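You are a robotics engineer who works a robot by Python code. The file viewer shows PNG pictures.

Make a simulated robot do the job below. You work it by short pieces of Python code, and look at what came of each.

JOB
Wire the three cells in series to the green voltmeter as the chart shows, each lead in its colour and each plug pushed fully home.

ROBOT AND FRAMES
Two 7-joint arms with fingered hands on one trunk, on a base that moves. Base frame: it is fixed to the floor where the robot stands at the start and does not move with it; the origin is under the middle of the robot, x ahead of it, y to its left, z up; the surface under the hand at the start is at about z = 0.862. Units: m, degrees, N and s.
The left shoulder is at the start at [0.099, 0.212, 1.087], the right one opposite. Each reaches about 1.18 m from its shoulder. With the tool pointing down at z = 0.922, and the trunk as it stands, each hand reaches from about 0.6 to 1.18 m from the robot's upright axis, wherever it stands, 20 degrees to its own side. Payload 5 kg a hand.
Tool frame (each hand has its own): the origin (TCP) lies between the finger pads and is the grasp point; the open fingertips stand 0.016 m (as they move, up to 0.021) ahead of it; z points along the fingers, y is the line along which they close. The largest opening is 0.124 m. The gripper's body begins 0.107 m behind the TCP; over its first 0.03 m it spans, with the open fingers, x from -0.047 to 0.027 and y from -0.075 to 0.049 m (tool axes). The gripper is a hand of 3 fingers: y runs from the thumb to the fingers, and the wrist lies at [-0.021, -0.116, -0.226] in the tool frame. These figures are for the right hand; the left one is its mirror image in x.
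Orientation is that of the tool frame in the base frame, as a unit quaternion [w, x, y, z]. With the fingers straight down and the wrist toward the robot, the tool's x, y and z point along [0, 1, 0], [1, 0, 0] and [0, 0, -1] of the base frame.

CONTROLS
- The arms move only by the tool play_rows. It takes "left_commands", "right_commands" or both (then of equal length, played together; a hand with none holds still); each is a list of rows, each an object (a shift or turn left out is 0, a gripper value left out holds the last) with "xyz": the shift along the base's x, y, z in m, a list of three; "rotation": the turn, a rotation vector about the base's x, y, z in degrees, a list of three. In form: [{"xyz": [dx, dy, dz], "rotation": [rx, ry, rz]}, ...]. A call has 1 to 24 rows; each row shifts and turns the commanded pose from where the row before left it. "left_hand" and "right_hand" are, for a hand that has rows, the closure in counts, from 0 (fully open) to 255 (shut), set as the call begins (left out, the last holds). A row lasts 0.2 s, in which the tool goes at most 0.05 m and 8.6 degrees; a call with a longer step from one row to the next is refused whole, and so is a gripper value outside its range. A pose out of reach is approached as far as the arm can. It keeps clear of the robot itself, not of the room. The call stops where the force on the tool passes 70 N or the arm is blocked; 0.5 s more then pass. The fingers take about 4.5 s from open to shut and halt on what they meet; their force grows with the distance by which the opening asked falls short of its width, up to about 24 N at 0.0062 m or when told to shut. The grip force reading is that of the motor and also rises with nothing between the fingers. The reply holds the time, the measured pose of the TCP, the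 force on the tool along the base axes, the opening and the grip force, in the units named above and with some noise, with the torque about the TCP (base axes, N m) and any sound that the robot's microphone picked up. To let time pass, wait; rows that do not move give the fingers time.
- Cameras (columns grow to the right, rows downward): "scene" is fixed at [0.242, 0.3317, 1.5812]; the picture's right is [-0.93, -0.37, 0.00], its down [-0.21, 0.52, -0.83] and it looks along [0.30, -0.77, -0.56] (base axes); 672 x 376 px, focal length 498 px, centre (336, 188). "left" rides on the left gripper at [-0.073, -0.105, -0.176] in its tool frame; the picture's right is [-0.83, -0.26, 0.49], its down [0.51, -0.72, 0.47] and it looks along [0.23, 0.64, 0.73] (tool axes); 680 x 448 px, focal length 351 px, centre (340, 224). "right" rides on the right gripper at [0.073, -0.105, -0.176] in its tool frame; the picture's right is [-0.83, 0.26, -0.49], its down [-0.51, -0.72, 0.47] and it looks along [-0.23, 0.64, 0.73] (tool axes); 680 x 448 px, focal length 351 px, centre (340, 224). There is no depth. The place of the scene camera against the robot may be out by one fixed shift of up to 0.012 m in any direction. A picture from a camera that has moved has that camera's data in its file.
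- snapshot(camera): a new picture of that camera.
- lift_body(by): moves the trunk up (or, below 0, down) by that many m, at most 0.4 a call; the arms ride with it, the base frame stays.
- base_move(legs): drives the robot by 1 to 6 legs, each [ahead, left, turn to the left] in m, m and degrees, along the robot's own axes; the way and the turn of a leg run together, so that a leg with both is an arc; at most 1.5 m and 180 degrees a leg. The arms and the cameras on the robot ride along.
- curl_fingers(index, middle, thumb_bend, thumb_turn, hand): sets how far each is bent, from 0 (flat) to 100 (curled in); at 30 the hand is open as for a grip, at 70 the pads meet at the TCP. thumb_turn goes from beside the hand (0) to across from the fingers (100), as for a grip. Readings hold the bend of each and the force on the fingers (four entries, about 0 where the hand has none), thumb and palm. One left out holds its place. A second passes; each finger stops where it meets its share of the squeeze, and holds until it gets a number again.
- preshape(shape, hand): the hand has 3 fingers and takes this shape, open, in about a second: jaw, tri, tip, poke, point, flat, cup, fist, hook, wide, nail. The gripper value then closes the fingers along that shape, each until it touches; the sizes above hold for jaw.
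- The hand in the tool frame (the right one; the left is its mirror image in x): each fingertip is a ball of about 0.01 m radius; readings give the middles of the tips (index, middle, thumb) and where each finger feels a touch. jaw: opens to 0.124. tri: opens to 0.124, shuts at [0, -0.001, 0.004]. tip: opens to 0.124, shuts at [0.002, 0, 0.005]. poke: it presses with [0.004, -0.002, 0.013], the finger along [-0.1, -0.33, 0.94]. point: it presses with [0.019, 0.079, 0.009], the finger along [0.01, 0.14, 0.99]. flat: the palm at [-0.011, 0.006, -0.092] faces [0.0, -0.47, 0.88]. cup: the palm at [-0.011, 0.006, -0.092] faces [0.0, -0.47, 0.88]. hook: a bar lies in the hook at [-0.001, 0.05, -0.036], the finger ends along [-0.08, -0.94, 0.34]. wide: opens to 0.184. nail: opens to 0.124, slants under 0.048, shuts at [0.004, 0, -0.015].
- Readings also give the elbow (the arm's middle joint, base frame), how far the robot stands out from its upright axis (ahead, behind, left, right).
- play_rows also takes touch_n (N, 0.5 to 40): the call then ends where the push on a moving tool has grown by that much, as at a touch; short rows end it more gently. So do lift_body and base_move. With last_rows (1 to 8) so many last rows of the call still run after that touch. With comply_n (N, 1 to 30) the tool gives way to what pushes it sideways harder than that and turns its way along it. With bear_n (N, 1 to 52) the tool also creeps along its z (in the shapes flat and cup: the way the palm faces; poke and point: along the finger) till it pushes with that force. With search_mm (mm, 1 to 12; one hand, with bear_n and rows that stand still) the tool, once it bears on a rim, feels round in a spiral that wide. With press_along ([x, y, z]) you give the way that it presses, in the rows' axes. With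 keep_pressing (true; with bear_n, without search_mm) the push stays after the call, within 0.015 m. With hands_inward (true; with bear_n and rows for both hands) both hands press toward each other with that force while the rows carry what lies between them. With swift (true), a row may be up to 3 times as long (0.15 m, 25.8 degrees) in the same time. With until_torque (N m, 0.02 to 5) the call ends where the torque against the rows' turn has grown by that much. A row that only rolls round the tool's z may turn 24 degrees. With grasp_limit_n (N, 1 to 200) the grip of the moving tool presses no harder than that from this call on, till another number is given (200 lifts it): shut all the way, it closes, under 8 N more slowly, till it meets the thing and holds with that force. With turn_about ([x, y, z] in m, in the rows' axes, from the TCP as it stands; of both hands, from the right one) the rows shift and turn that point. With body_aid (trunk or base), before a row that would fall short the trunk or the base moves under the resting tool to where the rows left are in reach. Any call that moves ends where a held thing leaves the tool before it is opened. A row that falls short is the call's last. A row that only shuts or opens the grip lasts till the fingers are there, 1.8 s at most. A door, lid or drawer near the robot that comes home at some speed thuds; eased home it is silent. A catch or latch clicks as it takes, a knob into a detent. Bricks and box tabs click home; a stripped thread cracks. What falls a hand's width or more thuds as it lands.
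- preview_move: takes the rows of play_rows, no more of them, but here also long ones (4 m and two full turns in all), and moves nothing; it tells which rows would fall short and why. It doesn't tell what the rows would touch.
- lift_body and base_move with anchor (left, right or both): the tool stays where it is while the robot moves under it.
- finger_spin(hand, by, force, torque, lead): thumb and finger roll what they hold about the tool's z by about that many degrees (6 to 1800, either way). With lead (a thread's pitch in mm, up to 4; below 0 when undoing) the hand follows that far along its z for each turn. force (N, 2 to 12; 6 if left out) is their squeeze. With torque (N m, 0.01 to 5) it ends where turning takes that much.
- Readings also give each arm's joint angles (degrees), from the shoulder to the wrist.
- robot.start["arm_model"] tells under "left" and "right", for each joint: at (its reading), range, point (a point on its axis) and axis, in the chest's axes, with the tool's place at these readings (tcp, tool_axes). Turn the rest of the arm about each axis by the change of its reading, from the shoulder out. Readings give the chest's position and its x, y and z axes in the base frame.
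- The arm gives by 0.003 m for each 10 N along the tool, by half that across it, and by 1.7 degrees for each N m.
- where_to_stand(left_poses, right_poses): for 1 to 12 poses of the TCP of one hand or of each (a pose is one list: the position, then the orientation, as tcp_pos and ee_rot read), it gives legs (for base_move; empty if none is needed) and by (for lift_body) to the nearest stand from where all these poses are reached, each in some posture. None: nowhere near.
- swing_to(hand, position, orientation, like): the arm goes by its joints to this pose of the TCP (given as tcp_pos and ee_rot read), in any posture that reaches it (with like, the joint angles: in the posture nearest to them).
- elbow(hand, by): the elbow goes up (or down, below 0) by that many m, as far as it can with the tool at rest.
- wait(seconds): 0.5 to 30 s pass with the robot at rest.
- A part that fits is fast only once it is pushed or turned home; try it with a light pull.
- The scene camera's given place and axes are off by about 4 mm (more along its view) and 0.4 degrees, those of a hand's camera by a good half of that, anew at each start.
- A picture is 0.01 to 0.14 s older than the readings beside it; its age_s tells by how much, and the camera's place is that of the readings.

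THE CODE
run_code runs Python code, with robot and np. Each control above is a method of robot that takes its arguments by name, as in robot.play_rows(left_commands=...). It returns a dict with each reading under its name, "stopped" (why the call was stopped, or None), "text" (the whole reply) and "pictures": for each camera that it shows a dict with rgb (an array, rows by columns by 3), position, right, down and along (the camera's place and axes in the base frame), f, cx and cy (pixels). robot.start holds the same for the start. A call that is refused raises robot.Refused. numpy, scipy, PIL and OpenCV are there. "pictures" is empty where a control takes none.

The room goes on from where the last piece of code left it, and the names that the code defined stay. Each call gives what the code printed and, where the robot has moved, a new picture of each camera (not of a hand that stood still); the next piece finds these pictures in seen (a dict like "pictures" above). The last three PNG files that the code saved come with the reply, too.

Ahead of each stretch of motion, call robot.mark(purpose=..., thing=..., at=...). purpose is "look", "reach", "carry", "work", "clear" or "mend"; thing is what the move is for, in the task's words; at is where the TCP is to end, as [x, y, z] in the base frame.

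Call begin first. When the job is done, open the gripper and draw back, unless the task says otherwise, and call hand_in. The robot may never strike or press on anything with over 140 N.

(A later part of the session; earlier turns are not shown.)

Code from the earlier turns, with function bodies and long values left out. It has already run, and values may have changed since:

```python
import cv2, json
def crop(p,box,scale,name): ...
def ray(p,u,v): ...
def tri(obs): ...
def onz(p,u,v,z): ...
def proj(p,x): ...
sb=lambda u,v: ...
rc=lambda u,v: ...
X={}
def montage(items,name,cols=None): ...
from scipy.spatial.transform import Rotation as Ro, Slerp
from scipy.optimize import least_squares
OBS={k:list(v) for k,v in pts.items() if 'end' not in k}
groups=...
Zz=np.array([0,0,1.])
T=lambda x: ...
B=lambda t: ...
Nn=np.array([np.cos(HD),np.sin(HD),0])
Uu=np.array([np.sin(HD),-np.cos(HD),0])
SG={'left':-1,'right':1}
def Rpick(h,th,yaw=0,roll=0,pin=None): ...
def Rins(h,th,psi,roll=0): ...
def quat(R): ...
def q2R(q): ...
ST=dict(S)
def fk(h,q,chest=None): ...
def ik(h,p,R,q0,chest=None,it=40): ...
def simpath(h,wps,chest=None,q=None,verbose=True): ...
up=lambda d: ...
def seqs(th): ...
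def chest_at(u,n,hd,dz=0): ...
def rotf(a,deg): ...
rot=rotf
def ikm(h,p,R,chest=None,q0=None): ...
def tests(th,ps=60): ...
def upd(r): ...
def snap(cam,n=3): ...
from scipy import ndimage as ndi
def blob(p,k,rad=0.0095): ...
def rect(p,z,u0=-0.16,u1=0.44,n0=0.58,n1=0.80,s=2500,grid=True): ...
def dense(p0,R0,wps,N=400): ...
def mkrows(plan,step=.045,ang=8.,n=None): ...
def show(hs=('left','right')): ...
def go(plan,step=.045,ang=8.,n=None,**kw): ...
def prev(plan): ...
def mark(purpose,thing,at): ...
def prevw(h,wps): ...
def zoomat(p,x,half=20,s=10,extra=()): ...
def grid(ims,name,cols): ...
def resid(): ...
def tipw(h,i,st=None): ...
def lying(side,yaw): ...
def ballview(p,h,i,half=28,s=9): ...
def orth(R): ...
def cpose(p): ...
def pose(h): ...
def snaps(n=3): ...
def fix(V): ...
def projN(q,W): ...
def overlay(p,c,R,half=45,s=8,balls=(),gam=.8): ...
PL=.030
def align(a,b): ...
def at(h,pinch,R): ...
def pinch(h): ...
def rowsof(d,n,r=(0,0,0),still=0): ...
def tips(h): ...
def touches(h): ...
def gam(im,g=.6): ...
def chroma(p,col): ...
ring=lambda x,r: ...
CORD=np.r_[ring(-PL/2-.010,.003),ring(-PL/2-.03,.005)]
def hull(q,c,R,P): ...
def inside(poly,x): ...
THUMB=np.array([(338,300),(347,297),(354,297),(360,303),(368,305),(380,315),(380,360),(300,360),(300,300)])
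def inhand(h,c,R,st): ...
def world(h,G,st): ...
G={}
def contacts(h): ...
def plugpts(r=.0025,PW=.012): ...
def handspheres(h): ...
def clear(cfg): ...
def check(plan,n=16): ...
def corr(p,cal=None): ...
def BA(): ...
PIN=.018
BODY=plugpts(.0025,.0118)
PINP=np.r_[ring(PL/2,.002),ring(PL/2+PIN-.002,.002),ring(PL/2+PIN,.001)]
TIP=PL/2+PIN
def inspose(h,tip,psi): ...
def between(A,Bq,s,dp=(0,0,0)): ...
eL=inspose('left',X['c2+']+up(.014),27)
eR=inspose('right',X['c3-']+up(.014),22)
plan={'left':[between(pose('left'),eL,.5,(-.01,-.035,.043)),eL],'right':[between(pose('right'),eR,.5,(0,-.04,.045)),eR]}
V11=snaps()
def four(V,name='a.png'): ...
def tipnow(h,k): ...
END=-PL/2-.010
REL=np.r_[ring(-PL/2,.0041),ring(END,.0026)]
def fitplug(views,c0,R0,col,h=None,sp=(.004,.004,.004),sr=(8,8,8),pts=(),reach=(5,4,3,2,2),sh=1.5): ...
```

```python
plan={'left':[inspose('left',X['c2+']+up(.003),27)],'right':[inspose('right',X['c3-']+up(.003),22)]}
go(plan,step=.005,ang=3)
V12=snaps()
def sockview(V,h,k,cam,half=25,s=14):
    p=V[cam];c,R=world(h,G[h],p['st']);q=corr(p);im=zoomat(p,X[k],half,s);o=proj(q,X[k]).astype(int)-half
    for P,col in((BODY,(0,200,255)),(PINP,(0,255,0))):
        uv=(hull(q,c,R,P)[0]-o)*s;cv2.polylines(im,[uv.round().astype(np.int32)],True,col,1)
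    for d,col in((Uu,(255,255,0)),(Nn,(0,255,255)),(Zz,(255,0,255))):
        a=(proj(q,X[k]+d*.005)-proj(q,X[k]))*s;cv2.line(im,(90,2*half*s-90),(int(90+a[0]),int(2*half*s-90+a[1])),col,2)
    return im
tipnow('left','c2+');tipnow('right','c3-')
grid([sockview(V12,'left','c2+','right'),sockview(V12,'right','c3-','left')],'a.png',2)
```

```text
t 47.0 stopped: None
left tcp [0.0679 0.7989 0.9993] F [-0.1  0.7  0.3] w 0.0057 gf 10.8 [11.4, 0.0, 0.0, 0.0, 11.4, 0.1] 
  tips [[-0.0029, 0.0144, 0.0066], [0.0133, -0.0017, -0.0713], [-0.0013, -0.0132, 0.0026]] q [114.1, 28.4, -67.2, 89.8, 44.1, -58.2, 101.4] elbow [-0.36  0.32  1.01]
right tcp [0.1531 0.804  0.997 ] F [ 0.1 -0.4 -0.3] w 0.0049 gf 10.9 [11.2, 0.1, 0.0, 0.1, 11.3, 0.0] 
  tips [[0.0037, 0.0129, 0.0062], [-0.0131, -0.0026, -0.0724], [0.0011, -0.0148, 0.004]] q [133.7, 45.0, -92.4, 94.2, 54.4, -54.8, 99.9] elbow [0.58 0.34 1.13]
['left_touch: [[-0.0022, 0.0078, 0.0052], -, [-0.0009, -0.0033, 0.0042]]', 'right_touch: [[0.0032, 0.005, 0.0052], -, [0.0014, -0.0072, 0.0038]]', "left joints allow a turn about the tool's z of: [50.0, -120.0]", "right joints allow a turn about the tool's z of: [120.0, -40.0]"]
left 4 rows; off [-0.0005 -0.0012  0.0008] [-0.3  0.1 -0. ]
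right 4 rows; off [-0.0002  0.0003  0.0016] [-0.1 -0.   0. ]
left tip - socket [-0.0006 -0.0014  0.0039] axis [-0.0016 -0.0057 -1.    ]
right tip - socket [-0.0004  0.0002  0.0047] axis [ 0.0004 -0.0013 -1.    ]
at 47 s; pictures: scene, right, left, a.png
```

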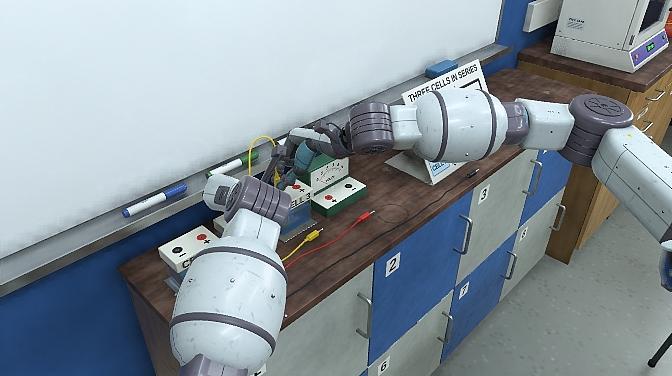

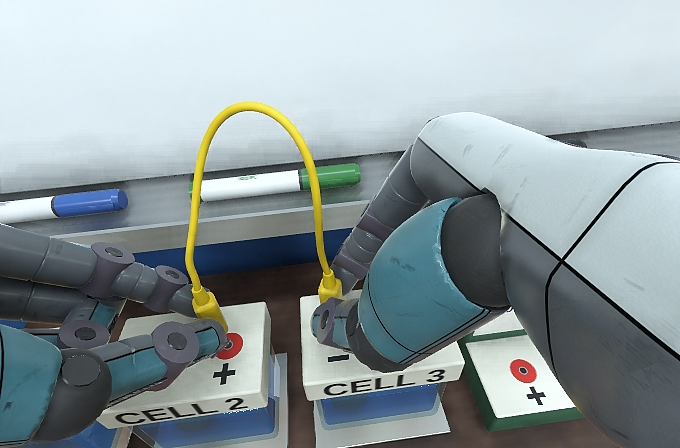

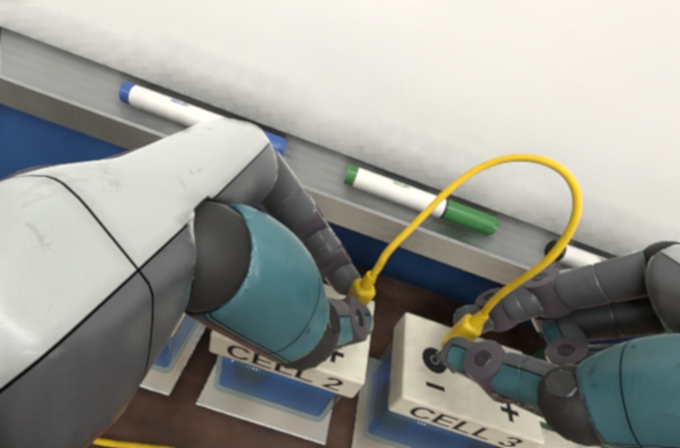

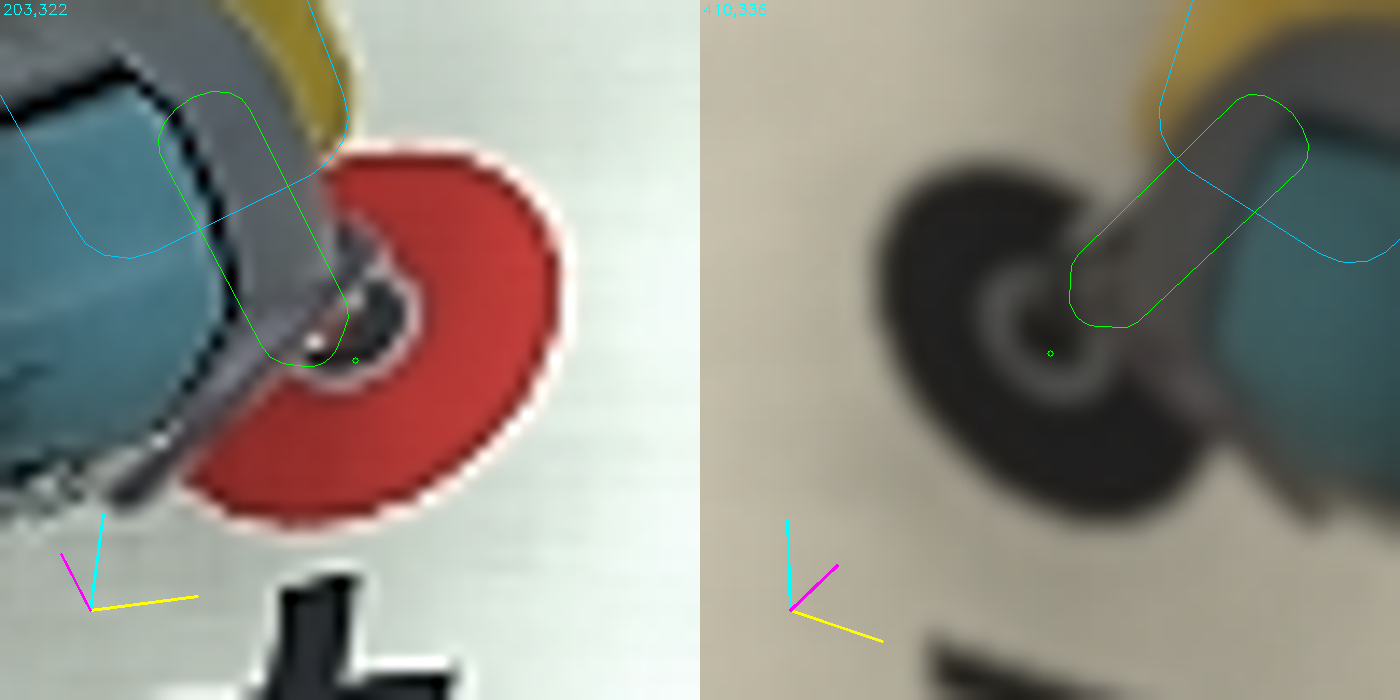

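```python
def pose(h):
    p,R=cpose(snap(h,1));return (p+np.array(ST[h+'_tcp_pos']))/2,orth(R+q2R(ST[h+'_ee_rot']))
mark('work','yellow plug into cell 2 plus',inspose('left',X['c2+']-up(PIN),27)[0])
upd(robot.play_rows(left_commands=rowsof(B([.0005,.0016,-.001]),1)+rowsof(up(-.021),9),touch_n=4));show(['left']);tipnow('left','c2+')
V13=snaps()
grid([sockview(V13,'left','c2+','right',45,8),overlay(V13['left'],*world('left',G['left'],V13['left']['st']),40,9)],'a.png',2)
```

```text
t 49.5 stopped: stopped in row 8 (left hand): the force on the tool changed by as much as was asked; the commanded pose now lies on the row's line, as far along as the tool got
left tcp [0.0681 0.7991 0.9868] F [ 0.5 -2.4 -4.2] w 0.006 gf 21.3 [19.3, 0.0, 0.0, 0.0, 22.5, 0.0] 
  tips [[-0.0107, 0.0132, 0.0059], [0.0133, -0.0017, -0.0713], [0.0004, -0.01, 0.0016]] q [113.1, 28.2, -67.1, 89.6, 43.5, -57.8, 101.3] elbow [-0.36  0.32  1.01]
['left_touch: [[-0.0087, 0.0068, 0.0045], -, [-0.0018, -0.0041, 0.0041]]', 'right_touch: [[0.0026, 0.0051, 0.0049], -, [0.0009, -0.0069, 0.0045]]', "left joints allow a turn about the tool's z of: [50.0, -120.0]", "stopped in row 8 (left hand): the force on the tool changed by as much as was asked; the commanded pose now lies on the row's line, as far along as the tool got"]
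left tip - socket [ 0.0014 -0.0011 -0.0093] axis [-0.0012 -0.0097 -1.    ]
at 50 s; pictures: scene, left, a.png
```

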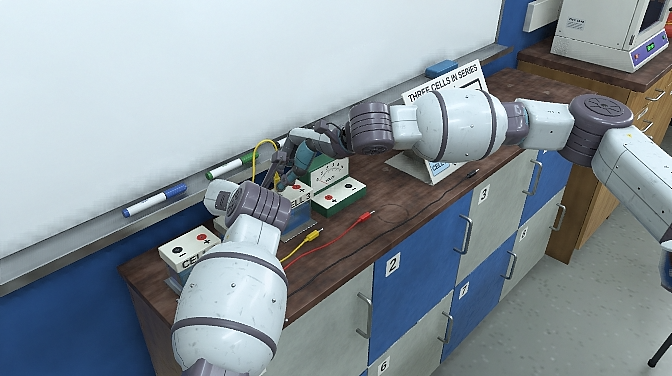

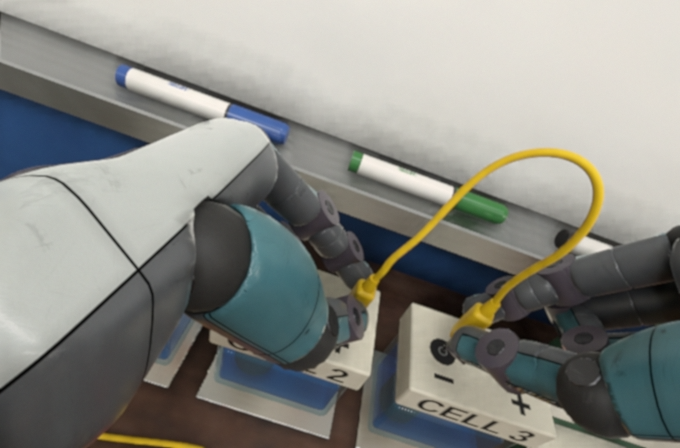

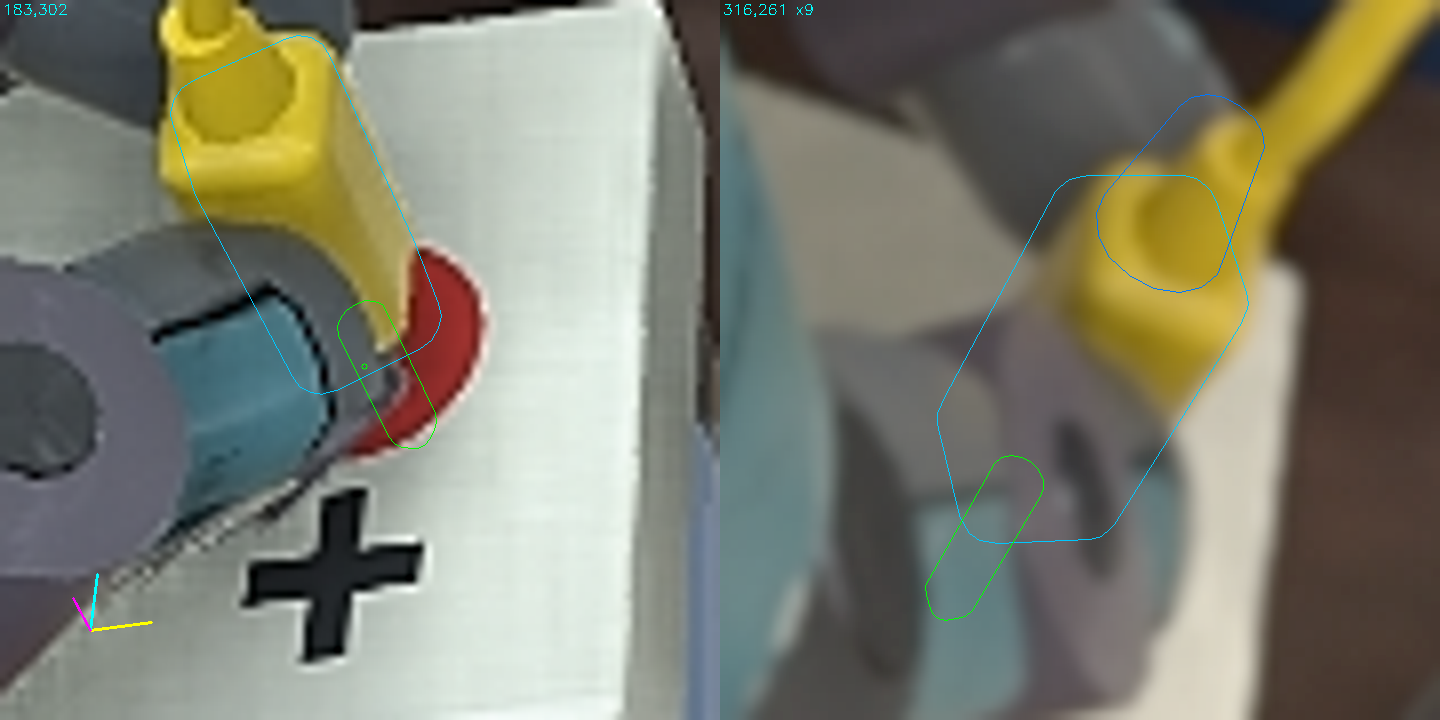

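```python
c0,R0=world('left',G['left'],V13['left']['st'])
V13['right']['occ']=[[(195,333),(207,328),(218,329),(228,338),(233,348),(215,370),(190,360)]]
V13['left']['occ']=[[(338,297),(351,292),(356,295),(360,301),(368,305),(380,315),(380,360),(300,360),(300,300)]]
cw,Rw=fitplug([V13['left'],V13['right']],c0+up(.002),rot(Zz,-22)@R0,'y',None,sp=(.004,.003,.003),sr=(15,8,8),pts=[(V13['right'],END,183+200/8,302+25/8),(V13['left'],END,316+(1247-720)/9,261+150/9)])
print(T(cw-X['c2+']),T(Rw[:,0]),T(cw+Rw[:,0]*TIP-X['c2+']))
Gsave=G['left'];G['left']=inhand('left',cw,Rw,V13['left']['st']);contacts('left')
grid([sockview(V13,'left','c2+','right',60,6),overlay(V13['left'],cw,Rw,40,9)],'a.png',2)
crop(V13['right'],(60,230,300,420),5,'b.png')
print(ST['text'])
```

```text
fit: edges [25, 36] med 0.23 d [-0.0001  0.0001  0.0001] [ 3.1 -1.9 -3.8] sd [0.0014 0.0012 0.0006] [3.2 0.6 1.2] shift [ 1.   0.6 -1.2  0. ] pts [ 0.3 -0.3 -0.3  0.3]
[ 0.0018 -0.0005  0.0245] [-0.0387  0.0564 -0.9977] [ 0.0005  0.0013 -0.0084]
 contact in plug frame [-0.006  -0.0036  0.0037]
 contact in plug frame [-0.0018  0.0085  0.0027]
 axis in tool [0.7561 0.0619 0.6515] centre [-0.0049  0.0022  0.0098]
time: 49.5
left_tcp_pos: [0.7096, -0.3737, 0.9868]
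left_ee_rot: [0.305, 0.621, 0.666, -0.279]
left_contact_force: [-2.4, 0.5, -4.2]
left_moment: [0.07, 0.17, -0.01]
left_grip_width: 0.006
left_finger_force: 21.3
left_shape: tip
left_bend: [66.0, 100.0, 68.0, 100.0]
left_finger forces: [19.3, 0.0, 0.0, 0.0, 22.5, 0.0]
left_fingertips: [[-0.0107, 0.0132, 0.0059], [0.0133, -0.0017, -0.0713], [0.0004, -0.01, 0.0016]]
left_touch: [[-0.0087, 0.0068, 0.0045], -, [-0.0018, -0.0041, 0.0041]]
left_joint angles: [113.1, 28.2, -67.1, 89.6, 43.5, -57.8, 101.3]
left_elbow: [0.4332, 0.2056, 1.0058]
right_tcp_pos: [0.681, -0.4538, 0.9971]
right_ee_rot: [-0.073, 0.873, 0.378, 0.298]
right_contact_force: [0.6, -0.3, -0.6]
right_moment: [0.03, 0.01, -0.01]
right_grip_width: 0.0049
right_finger_force: 10.5
right_shape: tip
right_bend: [66.0, 100.0, 67.0, 100.0]
right_finger forces: [11.5, 0.0, 0.0, 0.0, 11.5, 0.1]
right_fingertips: [[0.0037, 0.0129, 0.0062], [-0.0131, -0.0026, -0.0724], [0.0007, -0.0151, 0.0028]]
right_touch: [[0.0026, 0.0051, 0.0049], -, [0.0009, -0.0069, 0.0045]]
right_joint angles: [133.7, 45.0, -92.4, 94.2, 54.5, -54.8, 99.9]
right_elbow: [0.088, -0.6679, 1.1346]
left joints allow a turn about the tool's z of: [50.0, -120.0]
trunk travel left (down, up): [-0.276, 0.288]
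robot x, y, heading: [-0.192, -0.0266, -17.4]
stands out: [1.0, 0.297, 0.501, 0.607]
chest position: [-0.1145, -0.0525, 1.0983]
chest axes: [[0.7706, -0.2424, -0.5894], [0.3001, 0.9539, -0.0001], [0.5623, -0.1768, 0.8078]]
stops so far: 1
stopped in row 8 (left hand): the force on the tool changed by as much as was asked; the commanded pose now lies on the row's line, as far along as the tool got
at 50 s; pictures: a.png, b.png
```

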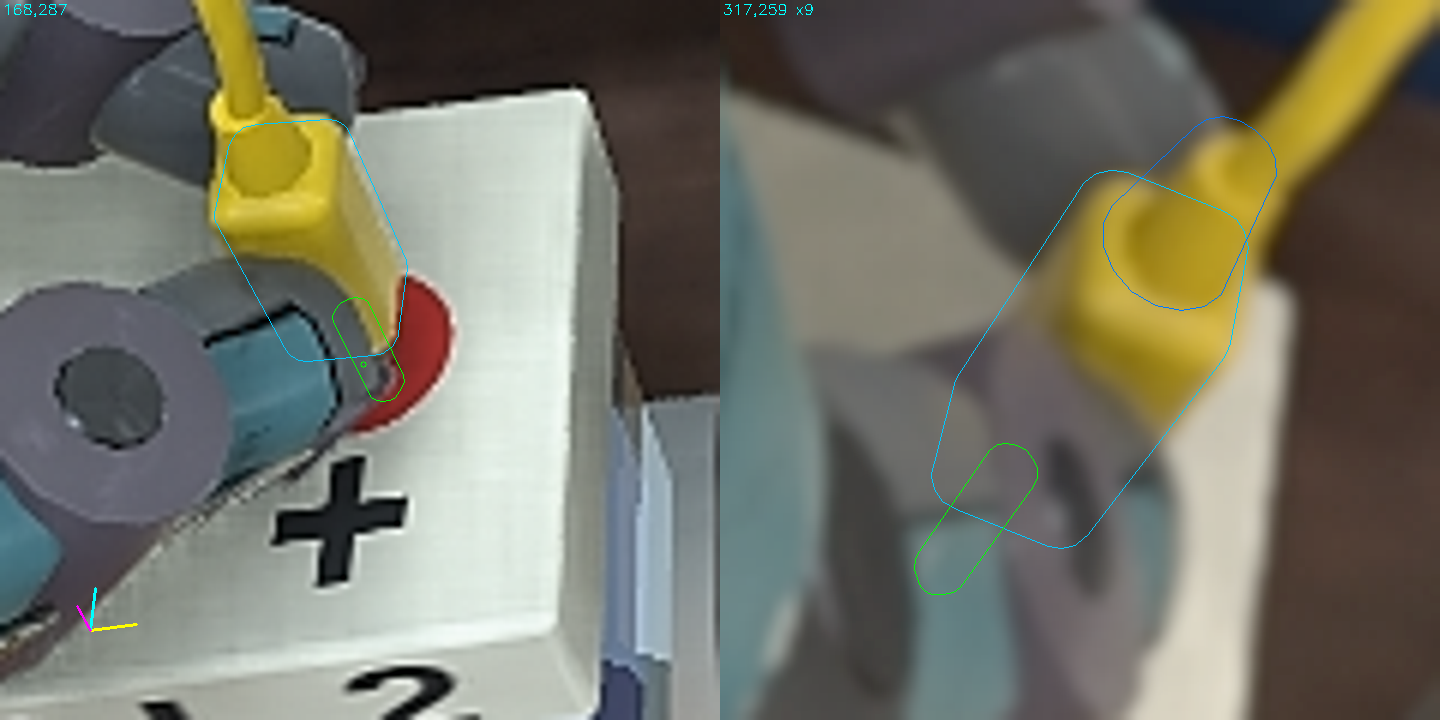

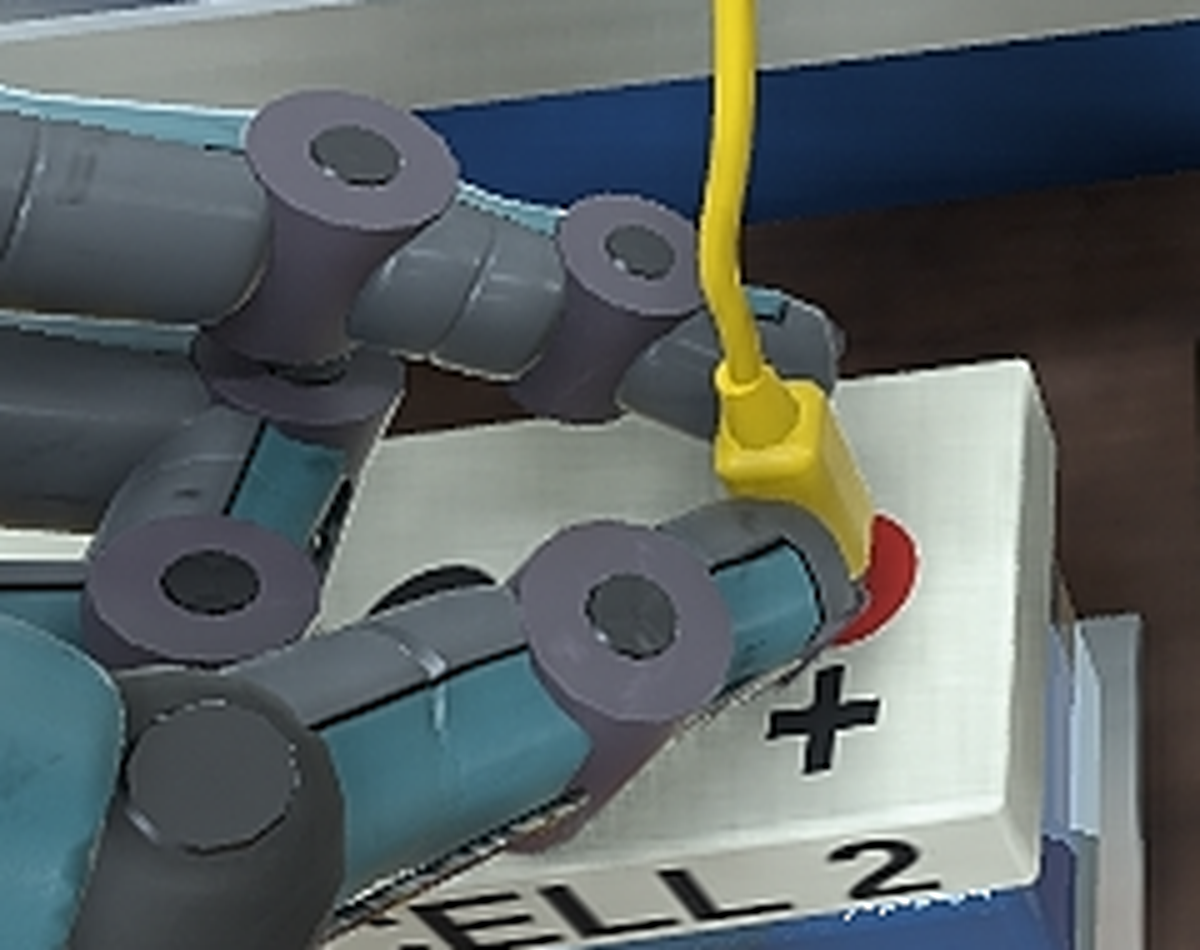

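```python
upd(robot.play_rows(left_commands=rowsof(B([-.0005,0,-.014]),7,still=2),touch_n=22));show(['left']);tipnow('left','c2+')
V14=snaps()
grid([sockview(V14,'left','c2+','right',60,6),overlay(V14['left'],*world('left',G['left'],V14['left']['st']),40,9)],'a.png',2)
```

```text
t 51.7 stopped: None
left tcp [0.0658 0.7989 0.9816] F [-0.2  0.9 10.5] w 0.0057 gf 23.5 [24.9, 0.0, 0.0, 0.0, 23.9, 0.0] 
  tips [[-0.0032, 0.0145, 0.0054], [0.012, -0.002, -0.0727], [-0.0025, -0.0119, 0.0031]] q [112.2, 28.4, -66.9, 89.8, 42.3, -56.9, 101.6] elbow [-0.36  0.32  1.  ]
['left_mean force: [1.25, -0.03, 9.83]', 'left_touch: [[-0.0038, 0.0075, 0.0056], -, [-0.0031, -0.0039, 0.004]]', 'right_mean force: [-0.09, -0.12, -0.14]', 'right_touch: [[0.002, 0.0058, 0.005], -, [0.0002, -0.0064, 0.0046]]', "left joints allow a turn about the tool's z of: [50.0, -120.0]"]
left tip - socket [-0.0026  0.002  -0.0112] axis [-0.0355  0.0728 -0.9967]
at 52 s; pictures: scene, left, a.png
```

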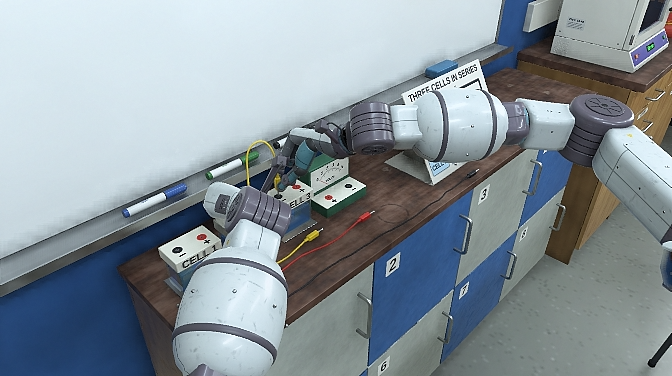

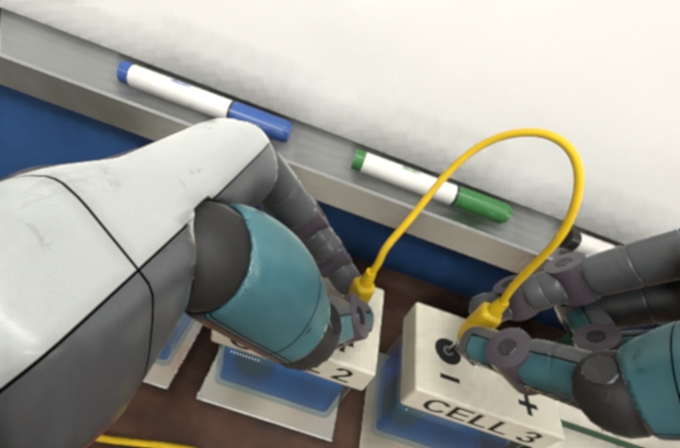

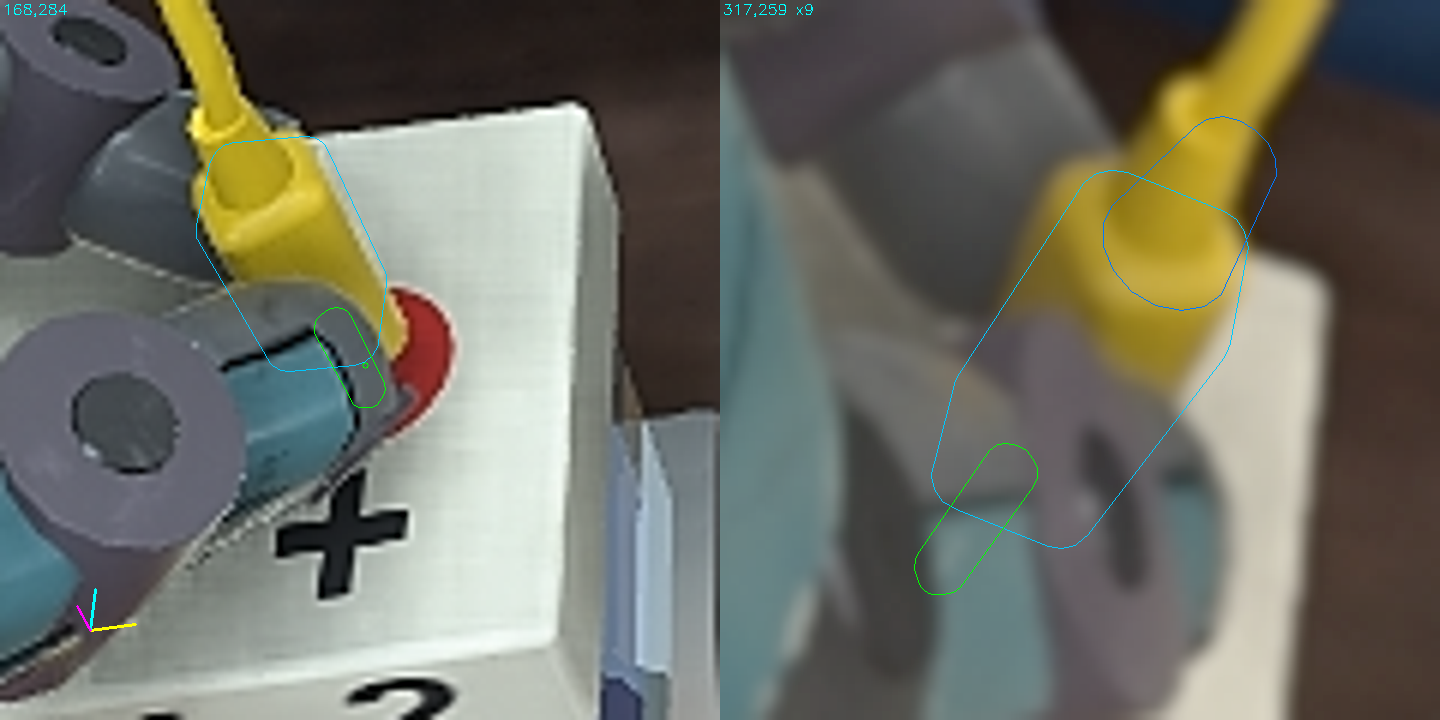

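```python
def zlog(h):print(' z %.4f'%pose(h)[0][2],T(pose(h)[0])[:2],'F',T(ST.get(h+'_mean force',ST[h+'_contact_force'])).round(1),ST[h+'_finger forces'],ST[h+'_touch'],ST['stopped'],[l for l in ST['text'].split('\n') if 'sound' in l or 'click' in l or 'heard' in l])
upd(robot.play_rows(left_commands=rowsof(B([.001,0,-.009]),4,still=2),touch_n=14));zlog('left')
V15=snaps()
def seated(V,h,k,col='y',pts=(),psi=None):
    c0,R0=world(h,G[h],V[h]['st'])
    cw,Rw=fitplug([V['left'],V['right']],c0,R0,col,None,sp=(.004,.003,.003),sr=(15,5,5),pts=pts)
    print('tip - socket',T(cw+Rw[:,0]*TIP-X[k]),'axis',T(Rw[:,0]));G[h]=inhand(h,cw,Rw,V[h]['st'])
G['left']=Gsave
grid([sockview(V14,'left','c2+','right',60,6),sockview(V15,'left','c2+','right',60,6)],'a.png',2);tipnow('left','c2+')
```

```text
z 0.9757 [0.0669 0.7997] F [-1.7  1.5 15.7] [26.9, 0.0, 0.0, 0.1, 24.7, 0.0] [[-0.0039, 0.0082, 0.0051], None, [-0.0043, -0.0044, 0.0037]] None ['heard: snap']
left tip - socket [ 0.0001  0.     -0.019 ] axis [ 0.0026  0.0095 -1.    ]
at 53 s; pictures: scene, left, a.png
```

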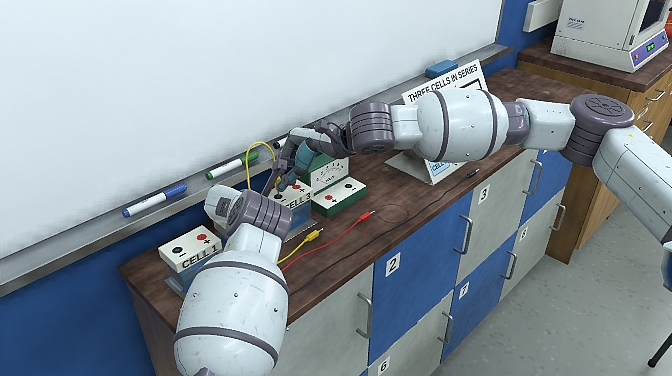

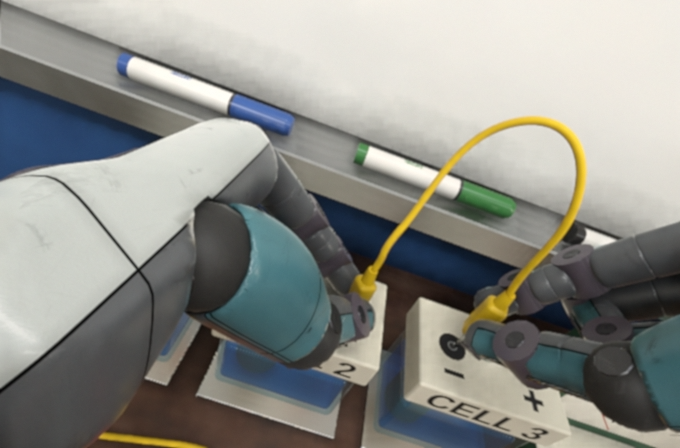

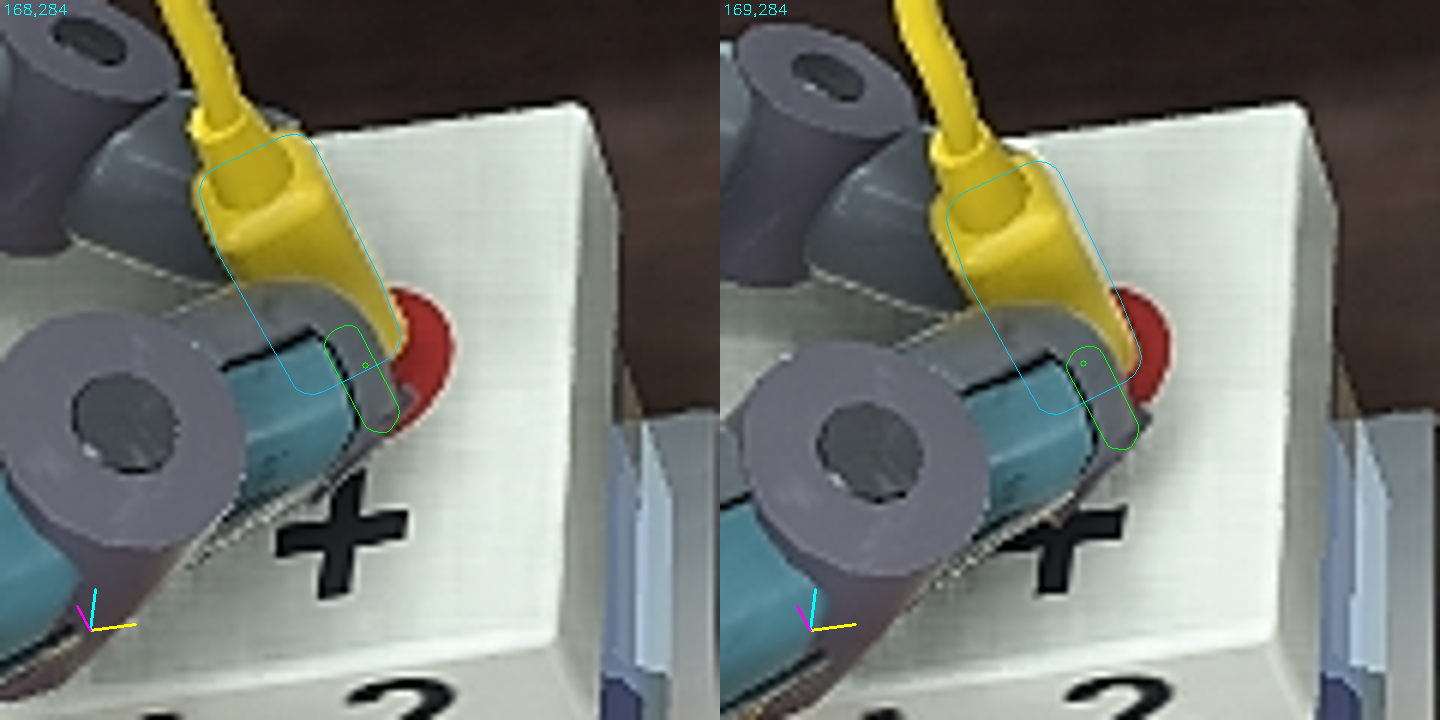

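```python
upd(robot.play_rows(left_commands=rowsof(B([0,0,.007]),2,still=2)));zlog('left')
V16=snaps()
grid([sockview(V16,'left','c2+','right',60,6),sockview(V16,'right','c3-','left',30,12)],'a.png',2);tipnow('left','c2+');tipnow('right','c3-')
```

```text
z 0.9773 [0.0665 0.7998] F [-2.  -0.4  4.5] [27.1, 0.1, 0.1, 0.1, 26.3, 0.0] [[-0.0034, 0.0089, 0.0048], None, [-0.002, -0.0035, 0.0037]] None []
left tip - socket [-0.0005 -0.0003 -0.0175] axis [ 0.0002  0.0007 -1.    ]
right tip - socket [ 0.0007 -0.001   0.0059] axis [ 0.0004 -0.0006 -1.    ]
at 54 s; pictures: scene, a.png
```

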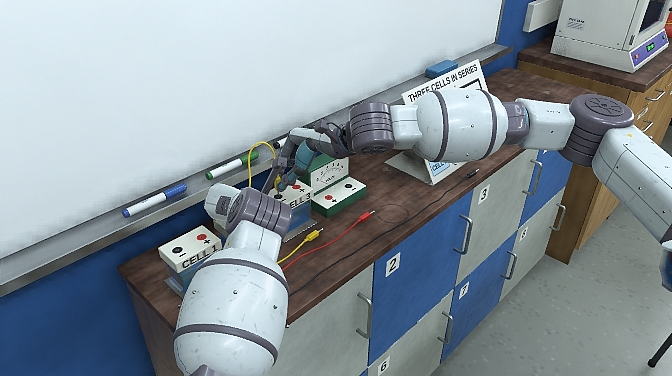

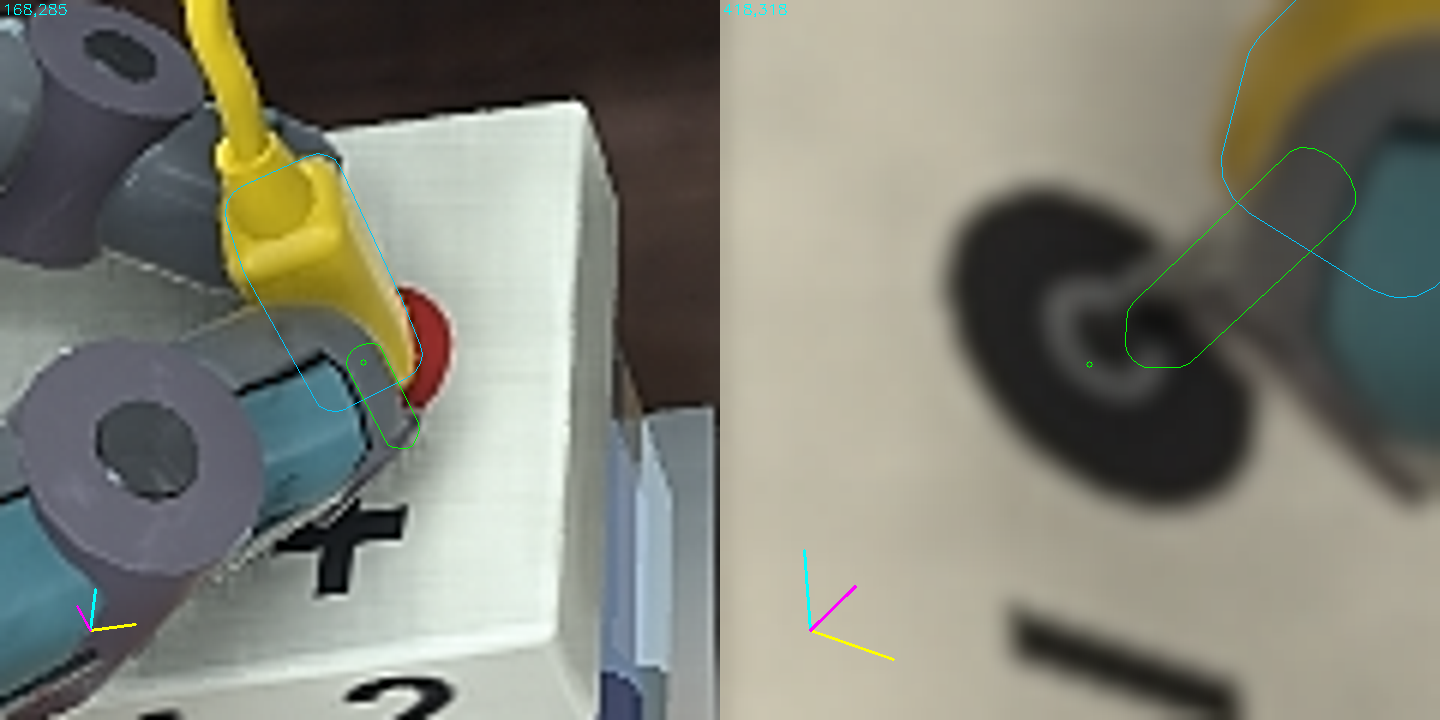

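```python
upd(robot.play_rows(left_commands=rowsof(B([0,0,.004]),1,still=2)));zlog('left')
upd(robot.play_rows(left_commands=rowsof([0,0,0],1,still=2),left_hand=203));show(['left'])
mark('work','yellow plug into cell 3 minus',inspose('right',X['c3-']-up(PIN),22)[0])
upd(robot.play_rows(right_commands=rowsof(B([.0006,.0008,-.001]),1)+rowsof(up(-.008),3,still=2)));zlog('right');tipnow('right','c3-')
V17=snaps()
grid([sockview(V17,'left','c2+','right',60,6),sockview(V17,'right','c3-','left',60,6)],'a.png',2)
```

```text
z 0.9780 [0.067  0.8003] F [-1.1 -0.1  1.3] [12.0, 0.0, 0.1, 0.0, 11.1, 0.1] [[-0.0018, 0.0079, 0.0062], None, [-0.002, -0.0039, 0.0038]] None []
t 57.7 stopped: None
left tcp [0.0681 0.8008 0.978 ] F [0.5 0.1 0.2] w 0.0244 gf 0.0 [0.1, 0.0, 0.1, 0.0, 0.0, 0.0] 
  tips [[-0.0013, 0.0231, 0.0061], [0.0131, -0.0051, -0.0569], [-0.0005, -0.0237, 0.0037]] q [111.9, 28.1, -66.6, 89.6, 42.3, -57.4, 101.3] elbow [-0.36  0.32  0.99]
['left_mean force: [0.09, 0.3, 0.41]', 'right_mean force: [0.08, -0.08, -0.2]', 'right_touch: [[0.0024, 0.0059, 0.005], -, [0.0005, -0.0067, 0.0039]]', "left joints allow a turn about the tool's z of: [50.0, -120.0]"]
 z 0.9895 [0.1527 0.8023] F [-0.  -0.8  2.2] [21.8, 0.0, 0.1, 0.0, 22.3, 0.0] [[0.0028, 0.0046, 0.0057], None, [0.0011, -0.0068, 0.0037]] None []
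right tip - socket [ 0.001  -0.0013 -0.0038] axis [-0.0001 -0.0024 -1.    ]
at 59 s; pictures: scene, right, left, a.png
```

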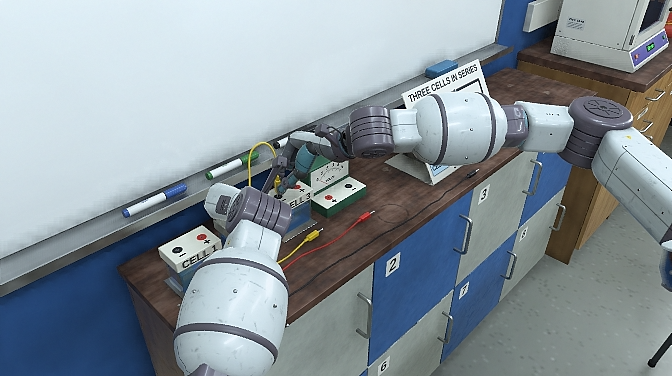

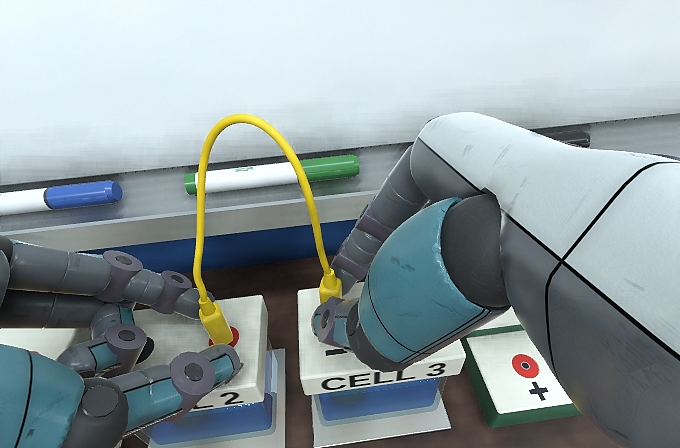

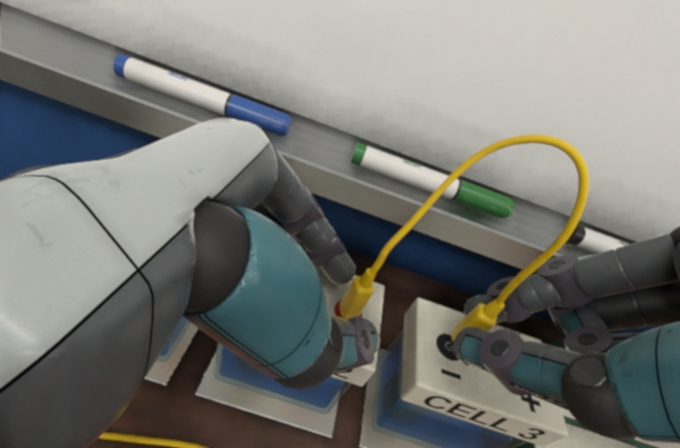

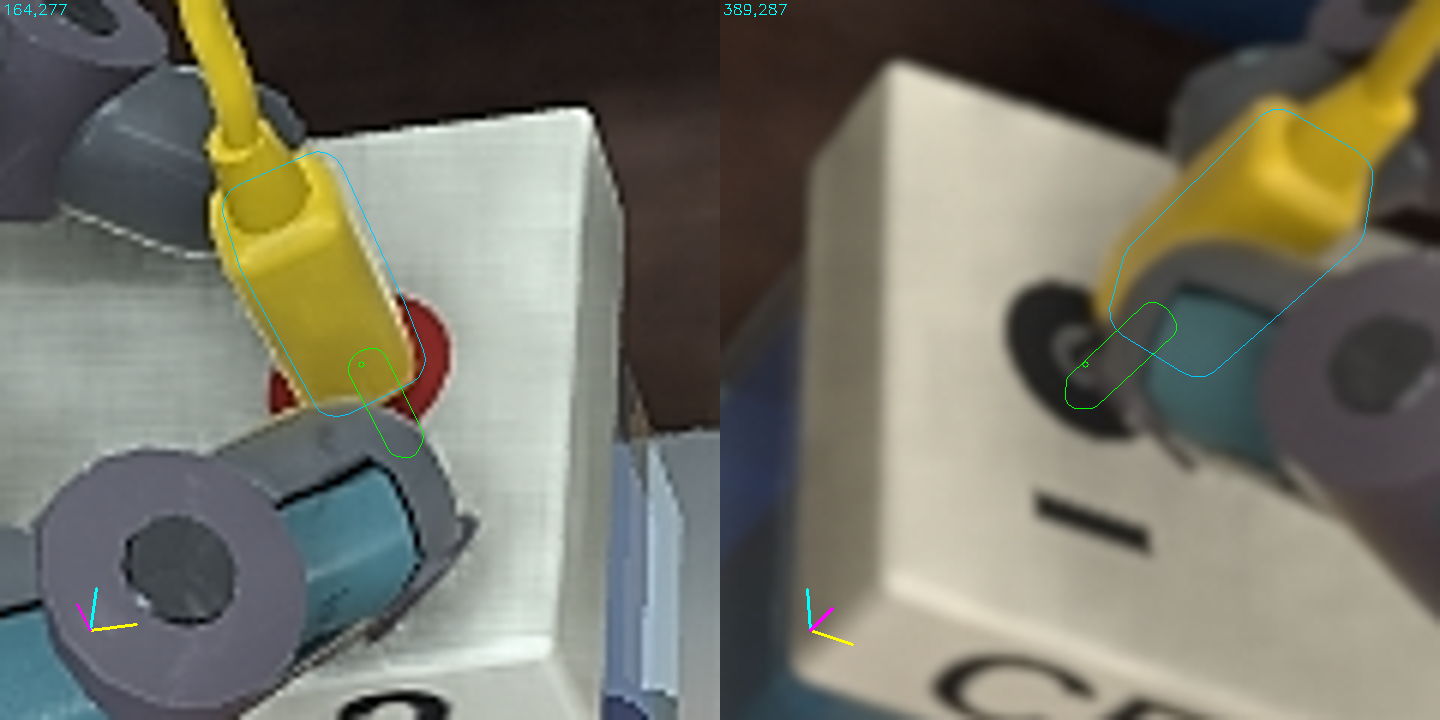

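```python
upd(robot.play_rows(right_commands=rowsof(up(-.023),8,still=2),touch_n=20));zlog('right');tipnow('right','c3-')
V18=snaps()
grid([sockview(V18,'right','c3-','left',60,6),overlay(V18['right'],*world('right',G['right'],V18['left']['st']),40,9)],'a.png',2)
```

```text
z 0.9764 [0.1525 0.8037] F [-0.4  0.8 14.8] [27.5, 0.0, 0.0, 0.0, 27.1, 0.0] [[0.0036, 0.0058, 0.0051], None, [0.0021, -0.007, 0.0041]] None ['heard: snap']
right tip - socket [ 0.0007  0.0005 -0.0167] axis [-0.0057  0.0078 -1.    ]
at 62 s; pictures: scene, right, a.png
```

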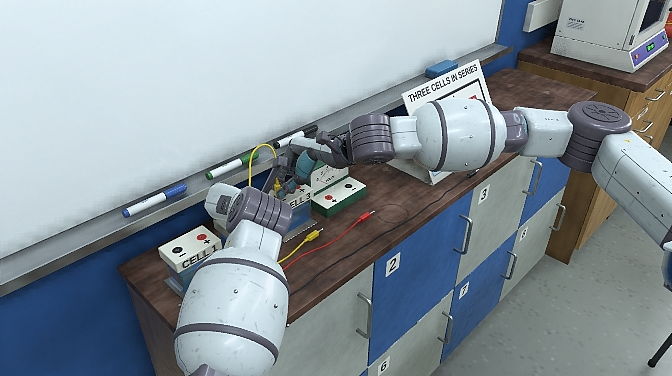

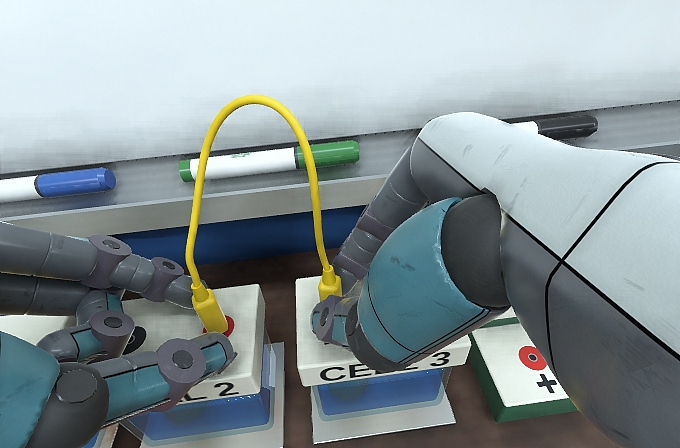

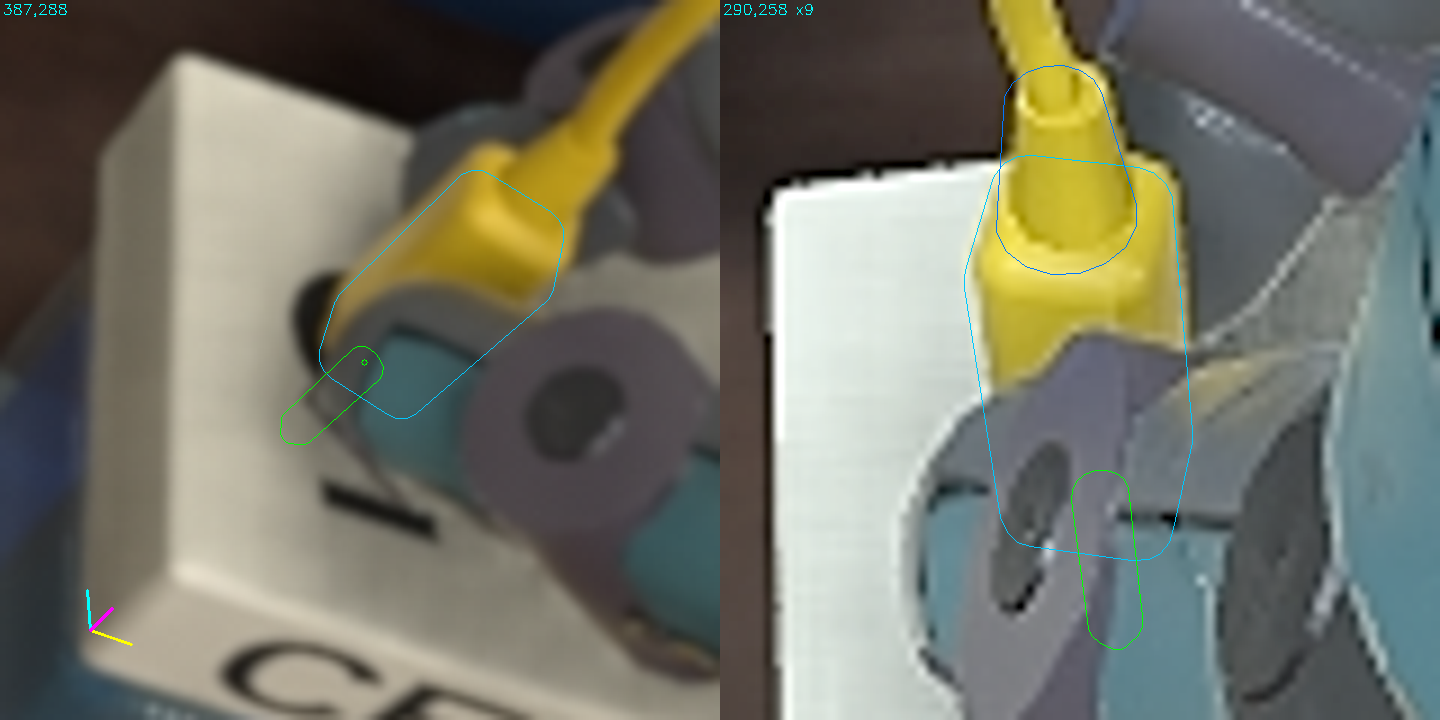

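```python
def homepose(k,yaw):
    a=-Zz;y=rot(Zz,yaw)@Nn;return X[k]+up(PL/2),np.c_[a,y,np.cross(a,y)]
V18['right']['occ']=[THUMB*[-1,1]+[684,-2],[(190,335),(225,331),(240,360),(190,370)]]
V18['left']['occ']=[[(438,348),(447,336),(460,333),(478,339),(480,375),(440,375)],[(330,318),(380,316),(380,360),(330,360)]]
ims=[]
for k,yw in(('c2+',27),('c3-',-22)):
    cw,Rw=fitplug([V18['left'],V18['right']],*homepose(k,yw),'y',None,sp=(.004,.002,.002),sr=(10,2,2));print(k,T(cw+Rw[:,0]*PL/2-X[k]))
    for cam in SG:ims.append(overlay(V18[cam],*homepose(k,yw),40,9))
grid(ims,'a.png',2)
```

```text
fit: edges [58, 64] med 0.21 d [-0.0007  0.0016  0.0004] [ 1.1  0.5 -0.3] sd [0.0012 0.0009 0.0006] [1.8 0.5 1. ] shift [ 0.7 -1.3 -0.2  1.2] pts []
c2+ [-0.0005  0.0015  0.0007]
fit: edges [46, 34] med 0.3 d [-0.0011  0.001   0.0001] [-3.3  1.3 -1. ] sd [0.0013 0.0012 0.0006] [2.7 0.7 1.5] shift [ 0.6 -1.5  0.1  1.4] pts []
c3- [0.     0.0008 0.0011]
at 62 s; pictures: a.png
```

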